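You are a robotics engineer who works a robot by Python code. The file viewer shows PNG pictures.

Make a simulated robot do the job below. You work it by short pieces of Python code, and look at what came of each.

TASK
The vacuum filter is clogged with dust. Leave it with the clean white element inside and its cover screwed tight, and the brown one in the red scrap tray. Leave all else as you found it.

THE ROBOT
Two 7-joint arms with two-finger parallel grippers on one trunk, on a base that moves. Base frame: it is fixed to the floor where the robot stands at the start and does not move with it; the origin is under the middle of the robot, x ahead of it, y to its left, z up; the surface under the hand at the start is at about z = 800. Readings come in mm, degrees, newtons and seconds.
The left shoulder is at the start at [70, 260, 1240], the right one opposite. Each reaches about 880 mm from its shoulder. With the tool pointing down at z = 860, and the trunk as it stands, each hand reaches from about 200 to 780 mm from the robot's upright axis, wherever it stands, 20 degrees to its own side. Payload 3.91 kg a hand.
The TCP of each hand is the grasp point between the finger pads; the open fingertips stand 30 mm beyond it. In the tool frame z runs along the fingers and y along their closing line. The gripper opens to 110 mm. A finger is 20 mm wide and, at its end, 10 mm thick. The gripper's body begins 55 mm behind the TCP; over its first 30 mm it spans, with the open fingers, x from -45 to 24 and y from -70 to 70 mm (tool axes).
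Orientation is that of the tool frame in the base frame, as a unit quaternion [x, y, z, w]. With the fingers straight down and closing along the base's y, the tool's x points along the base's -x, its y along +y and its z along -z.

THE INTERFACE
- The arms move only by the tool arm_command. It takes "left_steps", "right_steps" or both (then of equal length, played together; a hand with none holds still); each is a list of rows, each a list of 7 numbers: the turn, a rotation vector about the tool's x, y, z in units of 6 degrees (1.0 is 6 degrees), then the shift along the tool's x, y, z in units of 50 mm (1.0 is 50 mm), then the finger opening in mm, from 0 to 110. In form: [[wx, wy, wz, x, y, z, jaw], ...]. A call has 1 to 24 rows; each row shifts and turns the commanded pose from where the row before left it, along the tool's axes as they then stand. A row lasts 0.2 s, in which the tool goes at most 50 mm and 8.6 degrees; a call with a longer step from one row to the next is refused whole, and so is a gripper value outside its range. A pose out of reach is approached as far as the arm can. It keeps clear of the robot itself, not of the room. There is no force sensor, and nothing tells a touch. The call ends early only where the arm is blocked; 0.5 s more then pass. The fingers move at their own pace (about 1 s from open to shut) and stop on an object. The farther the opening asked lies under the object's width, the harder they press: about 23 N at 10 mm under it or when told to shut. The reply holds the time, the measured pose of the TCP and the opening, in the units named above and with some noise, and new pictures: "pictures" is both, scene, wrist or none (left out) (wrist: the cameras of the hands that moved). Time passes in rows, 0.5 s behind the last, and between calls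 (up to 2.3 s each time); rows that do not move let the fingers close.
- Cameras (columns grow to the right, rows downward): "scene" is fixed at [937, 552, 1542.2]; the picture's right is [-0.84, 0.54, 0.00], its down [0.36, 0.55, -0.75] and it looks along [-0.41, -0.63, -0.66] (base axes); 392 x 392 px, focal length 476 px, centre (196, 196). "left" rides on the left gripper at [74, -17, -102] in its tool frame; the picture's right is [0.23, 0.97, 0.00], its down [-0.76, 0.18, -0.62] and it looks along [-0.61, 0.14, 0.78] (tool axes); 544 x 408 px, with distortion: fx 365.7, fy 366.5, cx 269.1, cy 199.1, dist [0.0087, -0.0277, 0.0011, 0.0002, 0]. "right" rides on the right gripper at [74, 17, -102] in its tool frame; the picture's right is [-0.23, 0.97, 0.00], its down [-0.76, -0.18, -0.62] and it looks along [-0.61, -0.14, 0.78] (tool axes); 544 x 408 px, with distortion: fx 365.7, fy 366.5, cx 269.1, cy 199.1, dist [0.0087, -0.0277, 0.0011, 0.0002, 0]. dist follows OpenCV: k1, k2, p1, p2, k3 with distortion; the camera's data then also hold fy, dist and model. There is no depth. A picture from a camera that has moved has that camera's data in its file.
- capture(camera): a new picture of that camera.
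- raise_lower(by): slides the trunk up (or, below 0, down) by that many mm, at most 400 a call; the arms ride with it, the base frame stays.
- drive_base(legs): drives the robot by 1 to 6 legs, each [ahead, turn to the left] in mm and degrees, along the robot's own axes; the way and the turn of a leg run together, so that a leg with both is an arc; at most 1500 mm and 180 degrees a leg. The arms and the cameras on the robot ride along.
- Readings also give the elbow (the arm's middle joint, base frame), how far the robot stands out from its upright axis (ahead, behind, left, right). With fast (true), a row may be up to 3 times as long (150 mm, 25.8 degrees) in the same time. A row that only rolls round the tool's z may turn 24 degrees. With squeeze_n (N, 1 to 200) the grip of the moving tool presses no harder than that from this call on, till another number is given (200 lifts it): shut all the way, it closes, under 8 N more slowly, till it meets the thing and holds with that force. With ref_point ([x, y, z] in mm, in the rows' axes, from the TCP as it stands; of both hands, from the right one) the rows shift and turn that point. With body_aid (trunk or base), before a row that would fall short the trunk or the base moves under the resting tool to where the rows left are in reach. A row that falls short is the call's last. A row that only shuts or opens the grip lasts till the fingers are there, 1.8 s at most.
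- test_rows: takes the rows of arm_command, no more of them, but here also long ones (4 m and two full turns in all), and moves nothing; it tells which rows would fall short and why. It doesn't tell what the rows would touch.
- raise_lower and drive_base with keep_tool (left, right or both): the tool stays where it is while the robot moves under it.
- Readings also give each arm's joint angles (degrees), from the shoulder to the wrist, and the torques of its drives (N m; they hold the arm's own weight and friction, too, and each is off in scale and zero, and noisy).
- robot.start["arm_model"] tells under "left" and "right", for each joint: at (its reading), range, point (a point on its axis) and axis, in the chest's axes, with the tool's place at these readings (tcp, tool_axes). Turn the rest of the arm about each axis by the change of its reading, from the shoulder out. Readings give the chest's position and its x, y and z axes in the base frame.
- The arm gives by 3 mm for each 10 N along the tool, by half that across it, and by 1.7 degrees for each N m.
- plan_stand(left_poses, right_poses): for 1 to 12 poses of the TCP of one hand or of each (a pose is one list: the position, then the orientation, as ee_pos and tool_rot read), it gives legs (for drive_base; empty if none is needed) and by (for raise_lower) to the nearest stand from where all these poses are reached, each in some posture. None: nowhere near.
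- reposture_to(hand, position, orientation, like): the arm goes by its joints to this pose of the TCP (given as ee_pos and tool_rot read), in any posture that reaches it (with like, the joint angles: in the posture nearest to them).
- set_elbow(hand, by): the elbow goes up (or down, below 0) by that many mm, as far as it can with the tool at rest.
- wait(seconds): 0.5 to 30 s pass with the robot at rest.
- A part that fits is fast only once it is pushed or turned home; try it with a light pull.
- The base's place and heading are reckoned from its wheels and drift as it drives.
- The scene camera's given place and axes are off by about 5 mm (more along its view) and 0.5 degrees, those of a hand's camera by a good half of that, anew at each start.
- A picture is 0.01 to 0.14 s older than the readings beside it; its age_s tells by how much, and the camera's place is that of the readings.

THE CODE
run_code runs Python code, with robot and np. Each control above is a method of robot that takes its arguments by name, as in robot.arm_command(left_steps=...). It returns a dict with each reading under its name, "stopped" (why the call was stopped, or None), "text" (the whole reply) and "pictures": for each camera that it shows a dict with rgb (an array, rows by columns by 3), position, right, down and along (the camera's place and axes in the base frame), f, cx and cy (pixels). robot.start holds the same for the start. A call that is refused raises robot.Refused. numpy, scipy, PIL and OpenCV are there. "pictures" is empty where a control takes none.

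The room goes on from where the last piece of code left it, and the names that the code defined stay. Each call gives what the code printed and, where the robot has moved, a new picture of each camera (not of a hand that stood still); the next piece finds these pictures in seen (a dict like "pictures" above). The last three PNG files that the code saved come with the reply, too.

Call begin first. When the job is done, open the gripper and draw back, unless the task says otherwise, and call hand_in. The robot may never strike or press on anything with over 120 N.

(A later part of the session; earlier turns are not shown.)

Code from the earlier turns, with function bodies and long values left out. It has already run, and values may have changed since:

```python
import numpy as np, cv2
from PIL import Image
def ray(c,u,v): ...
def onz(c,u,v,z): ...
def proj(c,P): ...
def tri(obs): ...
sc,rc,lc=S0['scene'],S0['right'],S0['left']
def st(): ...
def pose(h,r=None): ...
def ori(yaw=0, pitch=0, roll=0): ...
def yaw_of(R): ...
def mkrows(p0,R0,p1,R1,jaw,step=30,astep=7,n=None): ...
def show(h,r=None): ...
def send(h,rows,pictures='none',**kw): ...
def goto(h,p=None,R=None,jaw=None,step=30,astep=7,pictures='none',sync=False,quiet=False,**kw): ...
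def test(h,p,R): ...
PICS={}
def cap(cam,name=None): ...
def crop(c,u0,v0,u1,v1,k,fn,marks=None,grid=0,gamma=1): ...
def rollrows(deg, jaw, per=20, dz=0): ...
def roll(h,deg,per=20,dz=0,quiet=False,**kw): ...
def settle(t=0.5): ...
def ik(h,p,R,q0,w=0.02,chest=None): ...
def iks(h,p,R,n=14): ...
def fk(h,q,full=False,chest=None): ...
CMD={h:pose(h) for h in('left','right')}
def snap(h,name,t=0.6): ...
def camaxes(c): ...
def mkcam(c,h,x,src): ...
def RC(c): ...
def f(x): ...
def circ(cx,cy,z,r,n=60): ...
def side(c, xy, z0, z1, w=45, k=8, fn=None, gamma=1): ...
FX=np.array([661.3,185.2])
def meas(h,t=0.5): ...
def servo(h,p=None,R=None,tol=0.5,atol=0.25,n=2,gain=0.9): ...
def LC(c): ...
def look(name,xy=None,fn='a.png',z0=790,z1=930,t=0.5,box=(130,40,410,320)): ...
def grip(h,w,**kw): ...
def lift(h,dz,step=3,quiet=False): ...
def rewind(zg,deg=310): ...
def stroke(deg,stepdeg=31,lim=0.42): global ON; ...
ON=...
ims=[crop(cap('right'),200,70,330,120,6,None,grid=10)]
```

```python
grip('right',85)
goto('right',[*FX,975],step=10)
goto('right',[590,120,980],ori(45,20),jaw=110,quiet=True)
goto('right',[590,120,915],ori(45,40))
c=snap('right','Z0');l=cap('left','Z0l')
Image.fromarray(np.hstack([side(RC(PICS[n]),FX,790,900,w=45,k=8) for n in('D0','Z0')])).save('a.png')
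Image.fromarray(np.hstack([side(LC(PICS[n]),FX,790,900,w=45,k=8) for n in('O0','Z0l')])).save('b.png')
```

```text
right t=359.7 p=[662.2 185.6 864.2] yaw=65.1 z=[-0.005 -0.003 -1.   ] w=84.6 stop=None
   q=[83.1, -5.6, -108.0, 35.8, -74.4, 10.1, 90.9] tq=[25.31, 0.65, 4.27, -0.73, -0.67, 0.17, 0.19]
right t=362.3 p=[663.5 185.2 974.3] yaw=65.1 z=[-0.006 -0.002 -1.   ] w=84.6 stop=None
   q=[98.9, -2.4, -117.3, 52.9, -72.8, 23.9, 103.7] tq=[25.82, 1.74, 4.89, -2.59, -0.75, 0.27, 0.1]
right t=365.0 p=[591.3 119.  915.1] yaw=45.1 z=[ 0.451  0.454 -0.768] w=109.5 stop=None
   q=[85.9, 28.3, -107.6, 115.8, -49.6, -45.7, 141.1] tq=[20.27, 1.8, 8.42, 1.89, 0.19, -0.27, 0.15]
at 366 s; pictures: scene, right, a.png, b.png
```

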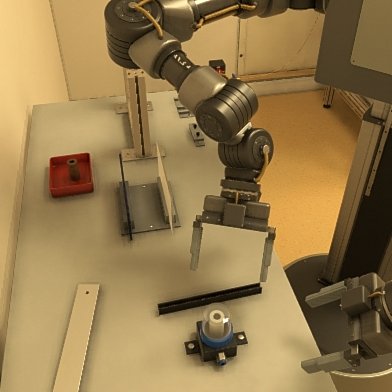

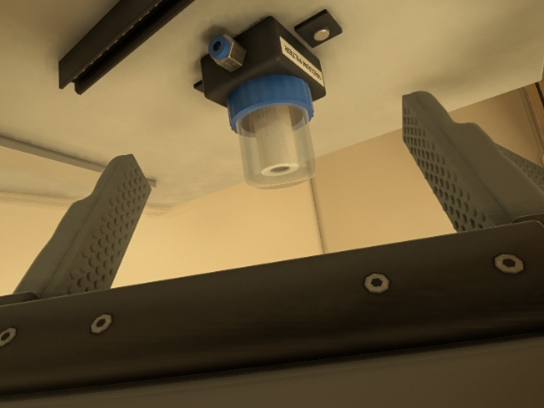

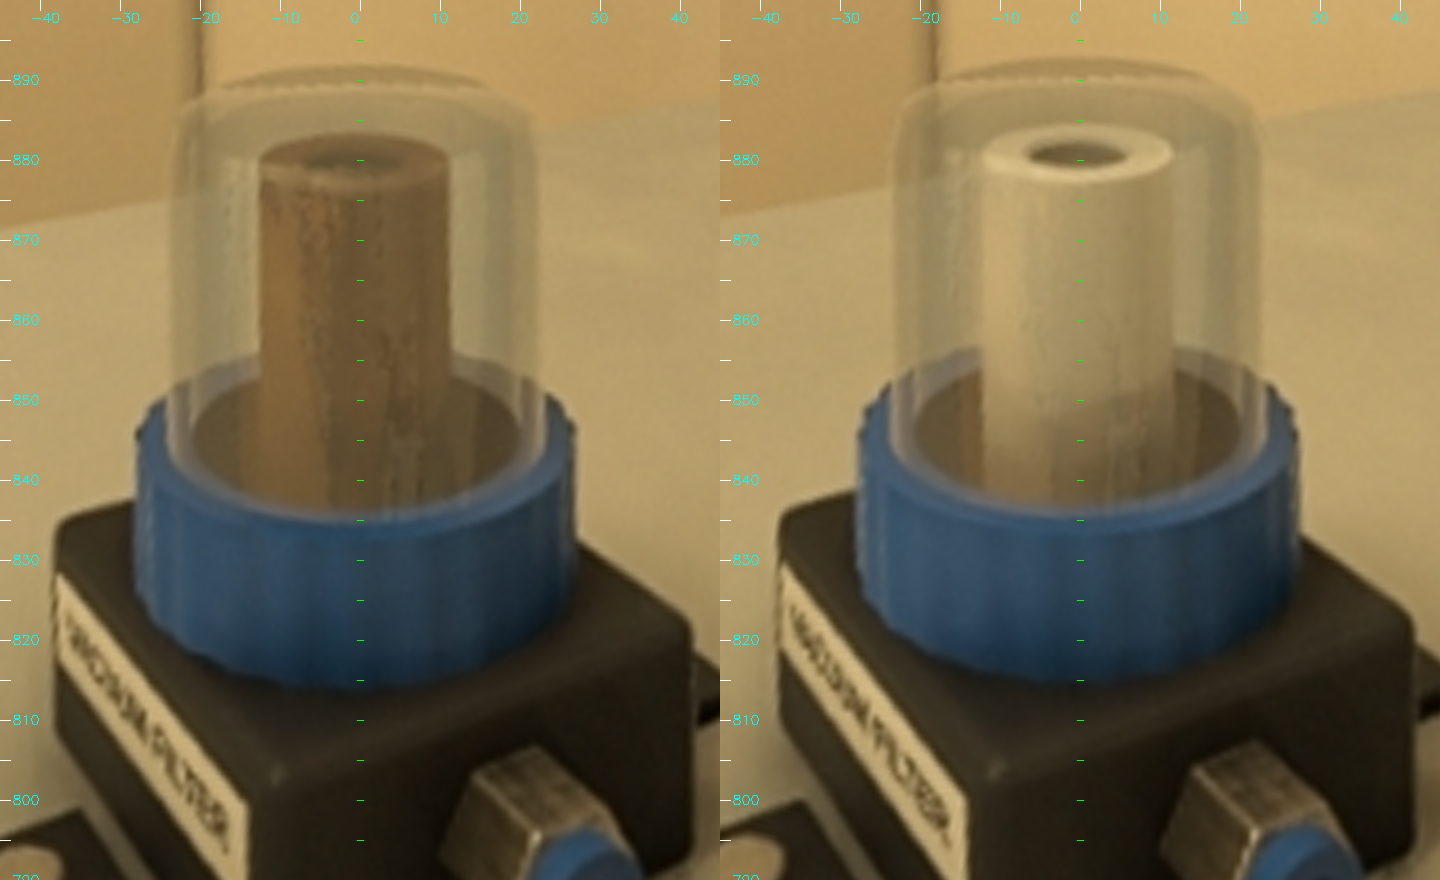

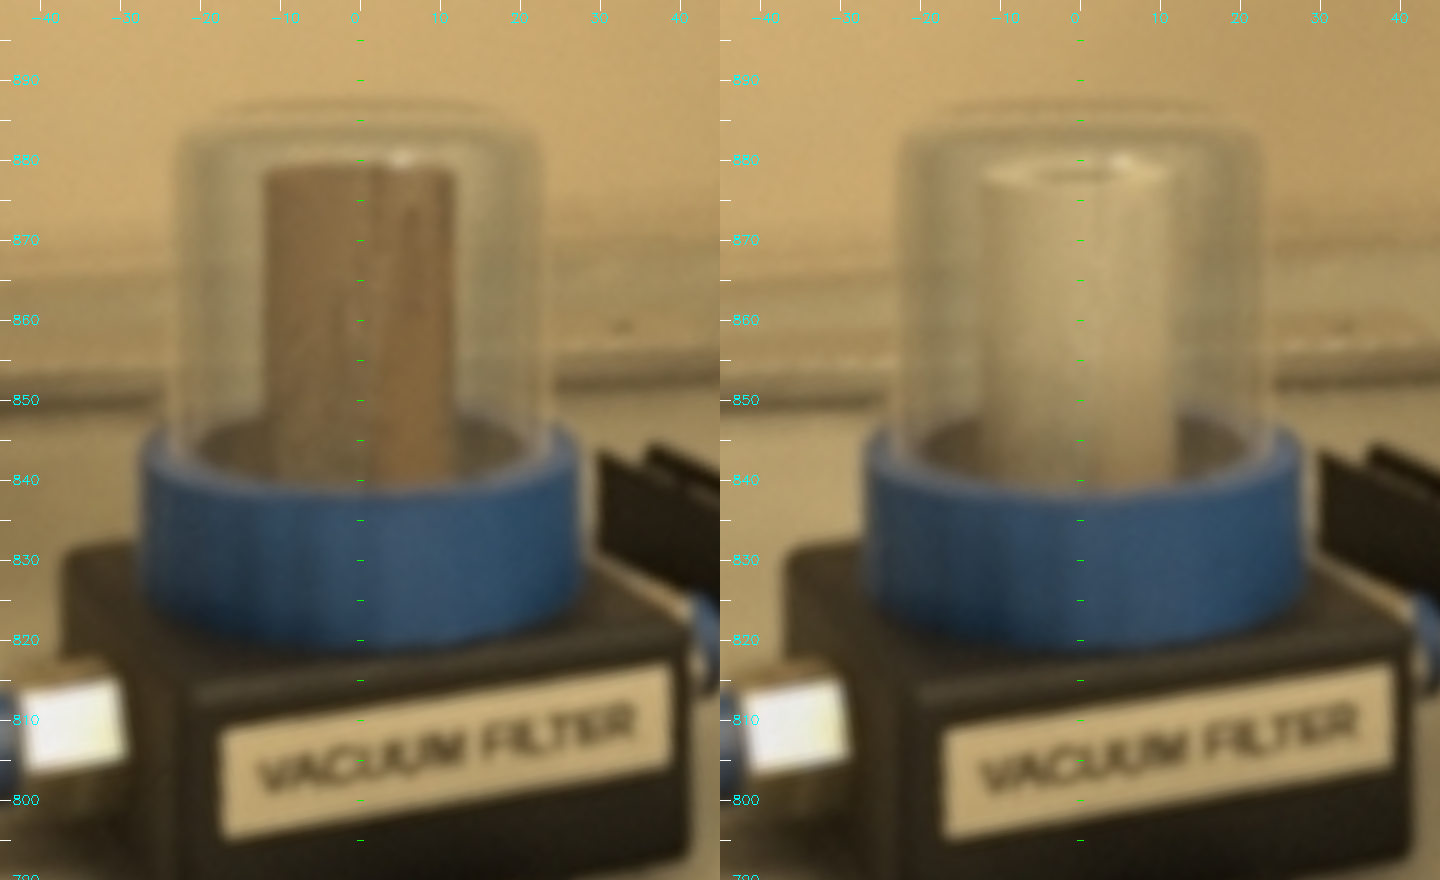

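```python
goto('right',[570,100,1000],ori(60,15),quiet=True)
goto('right',[520,40,1150],ori(90,0))
goto('left',[490,355,1000],ori(-45,30),quiet=True)
goto('left',[420,440,1100],ori(-45,0))
settle(2)
c=cap('scene','Z1')
Image.fromarray(np.hstack([crop(x,20,20,300,392,3,None) for x in(sc,c)])).save('a.png')
```

```text
right t=369.2 p=[ 522.5   37.9 1149.5] yaw=90.0 z=[ 0.001  0.001 -1.   ] w=109.5 stop=None
   q=[129.5, 23.5, -110.4, 116.8, -70.1, 30.4, 114.3] tq=[17.78, -0.07, 6.27, -3.23, -0.73, 0.28, 0.18]
left t=372.4 p=[ 420.4  440.1 1099.2] yaw=-44.9 z=[-0.001 -0.002 -1.   ] w=110.1 stop=None
   q=[123.5, 31.5, -118.5, 107.7, -72.1, 23.9, 95.9] tq=[19.83, -2.53, 7.81, -2.76, 0.06, 0.15, -0.22]
at 374 s; pictures: scene, right, left, a.png
```

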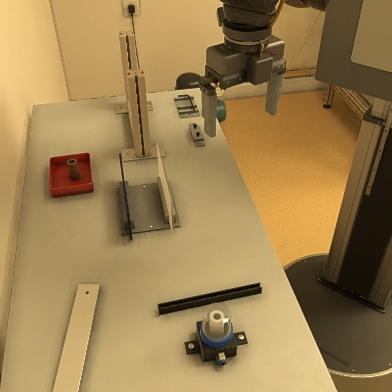

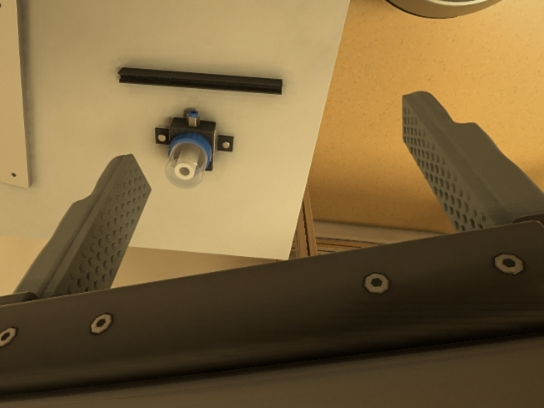

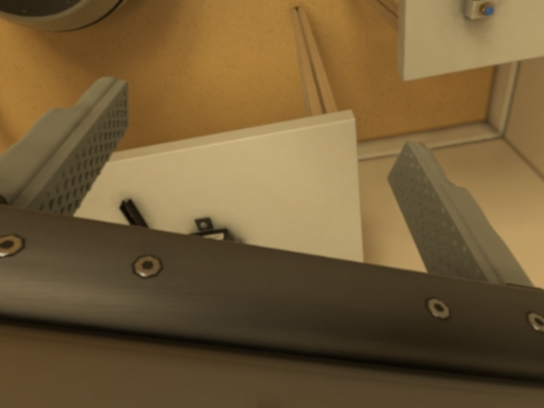

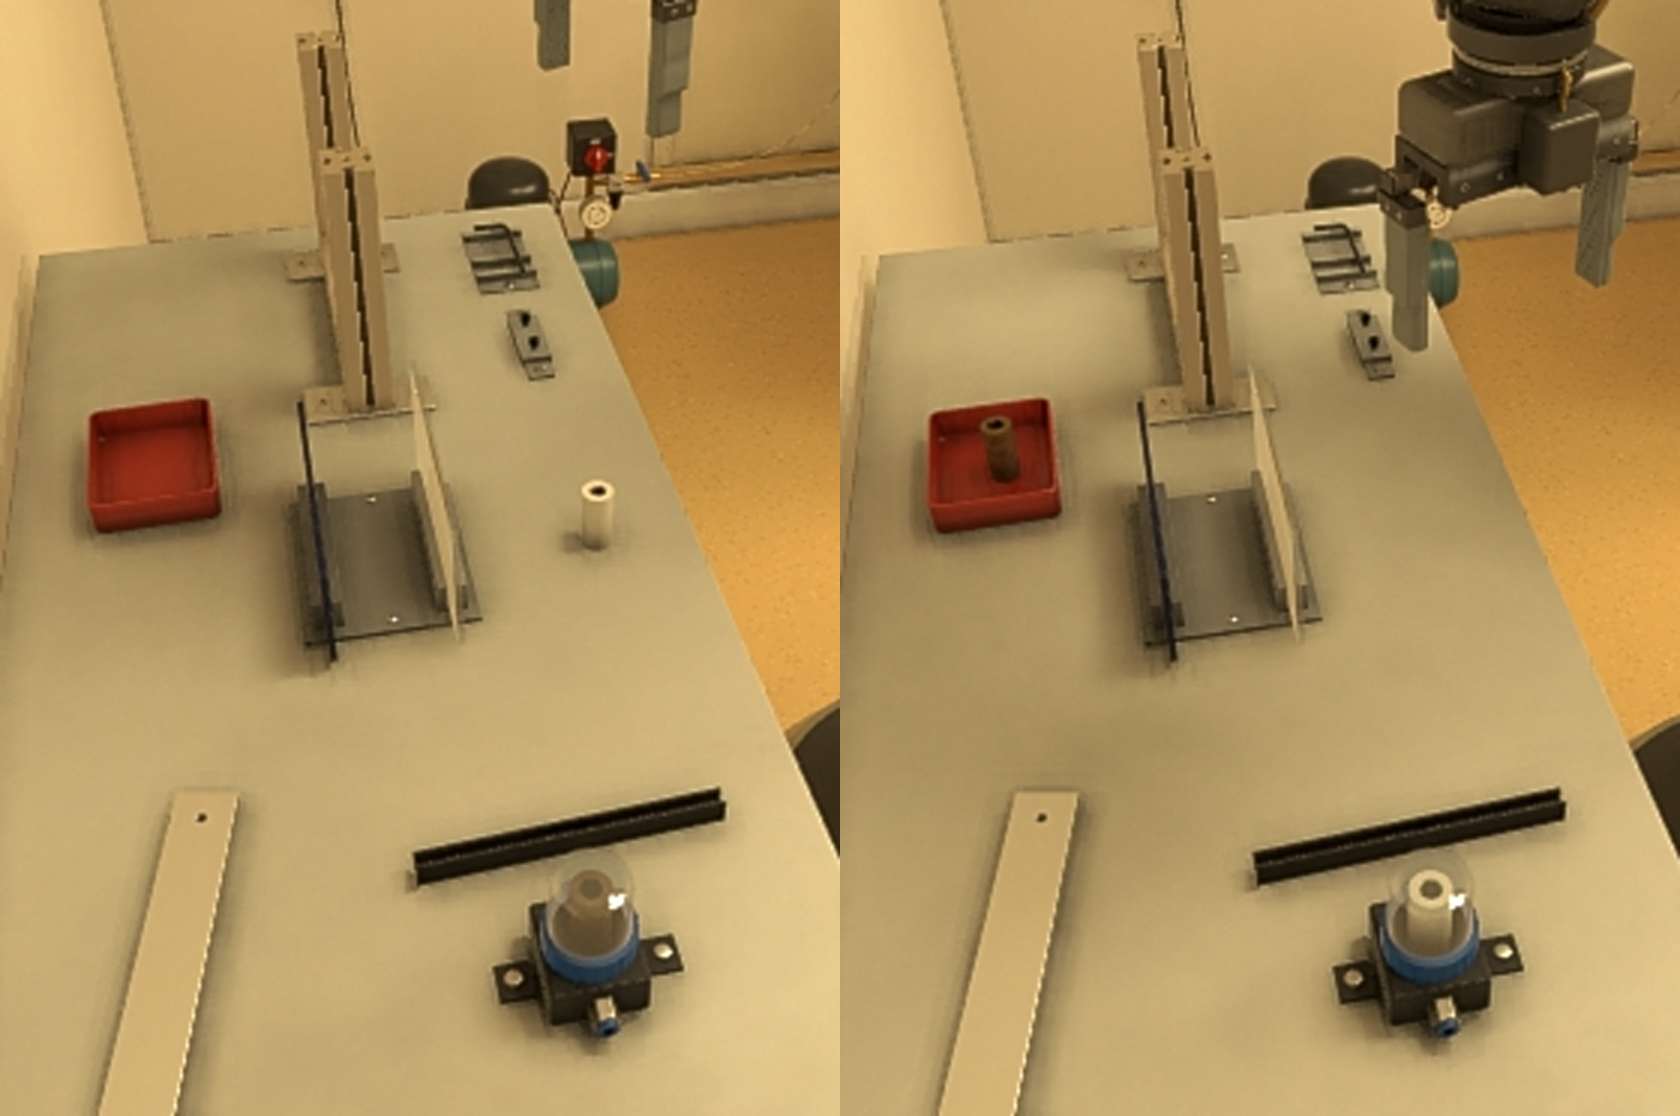

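Request:
hand_in()

```text
Handed in.
```

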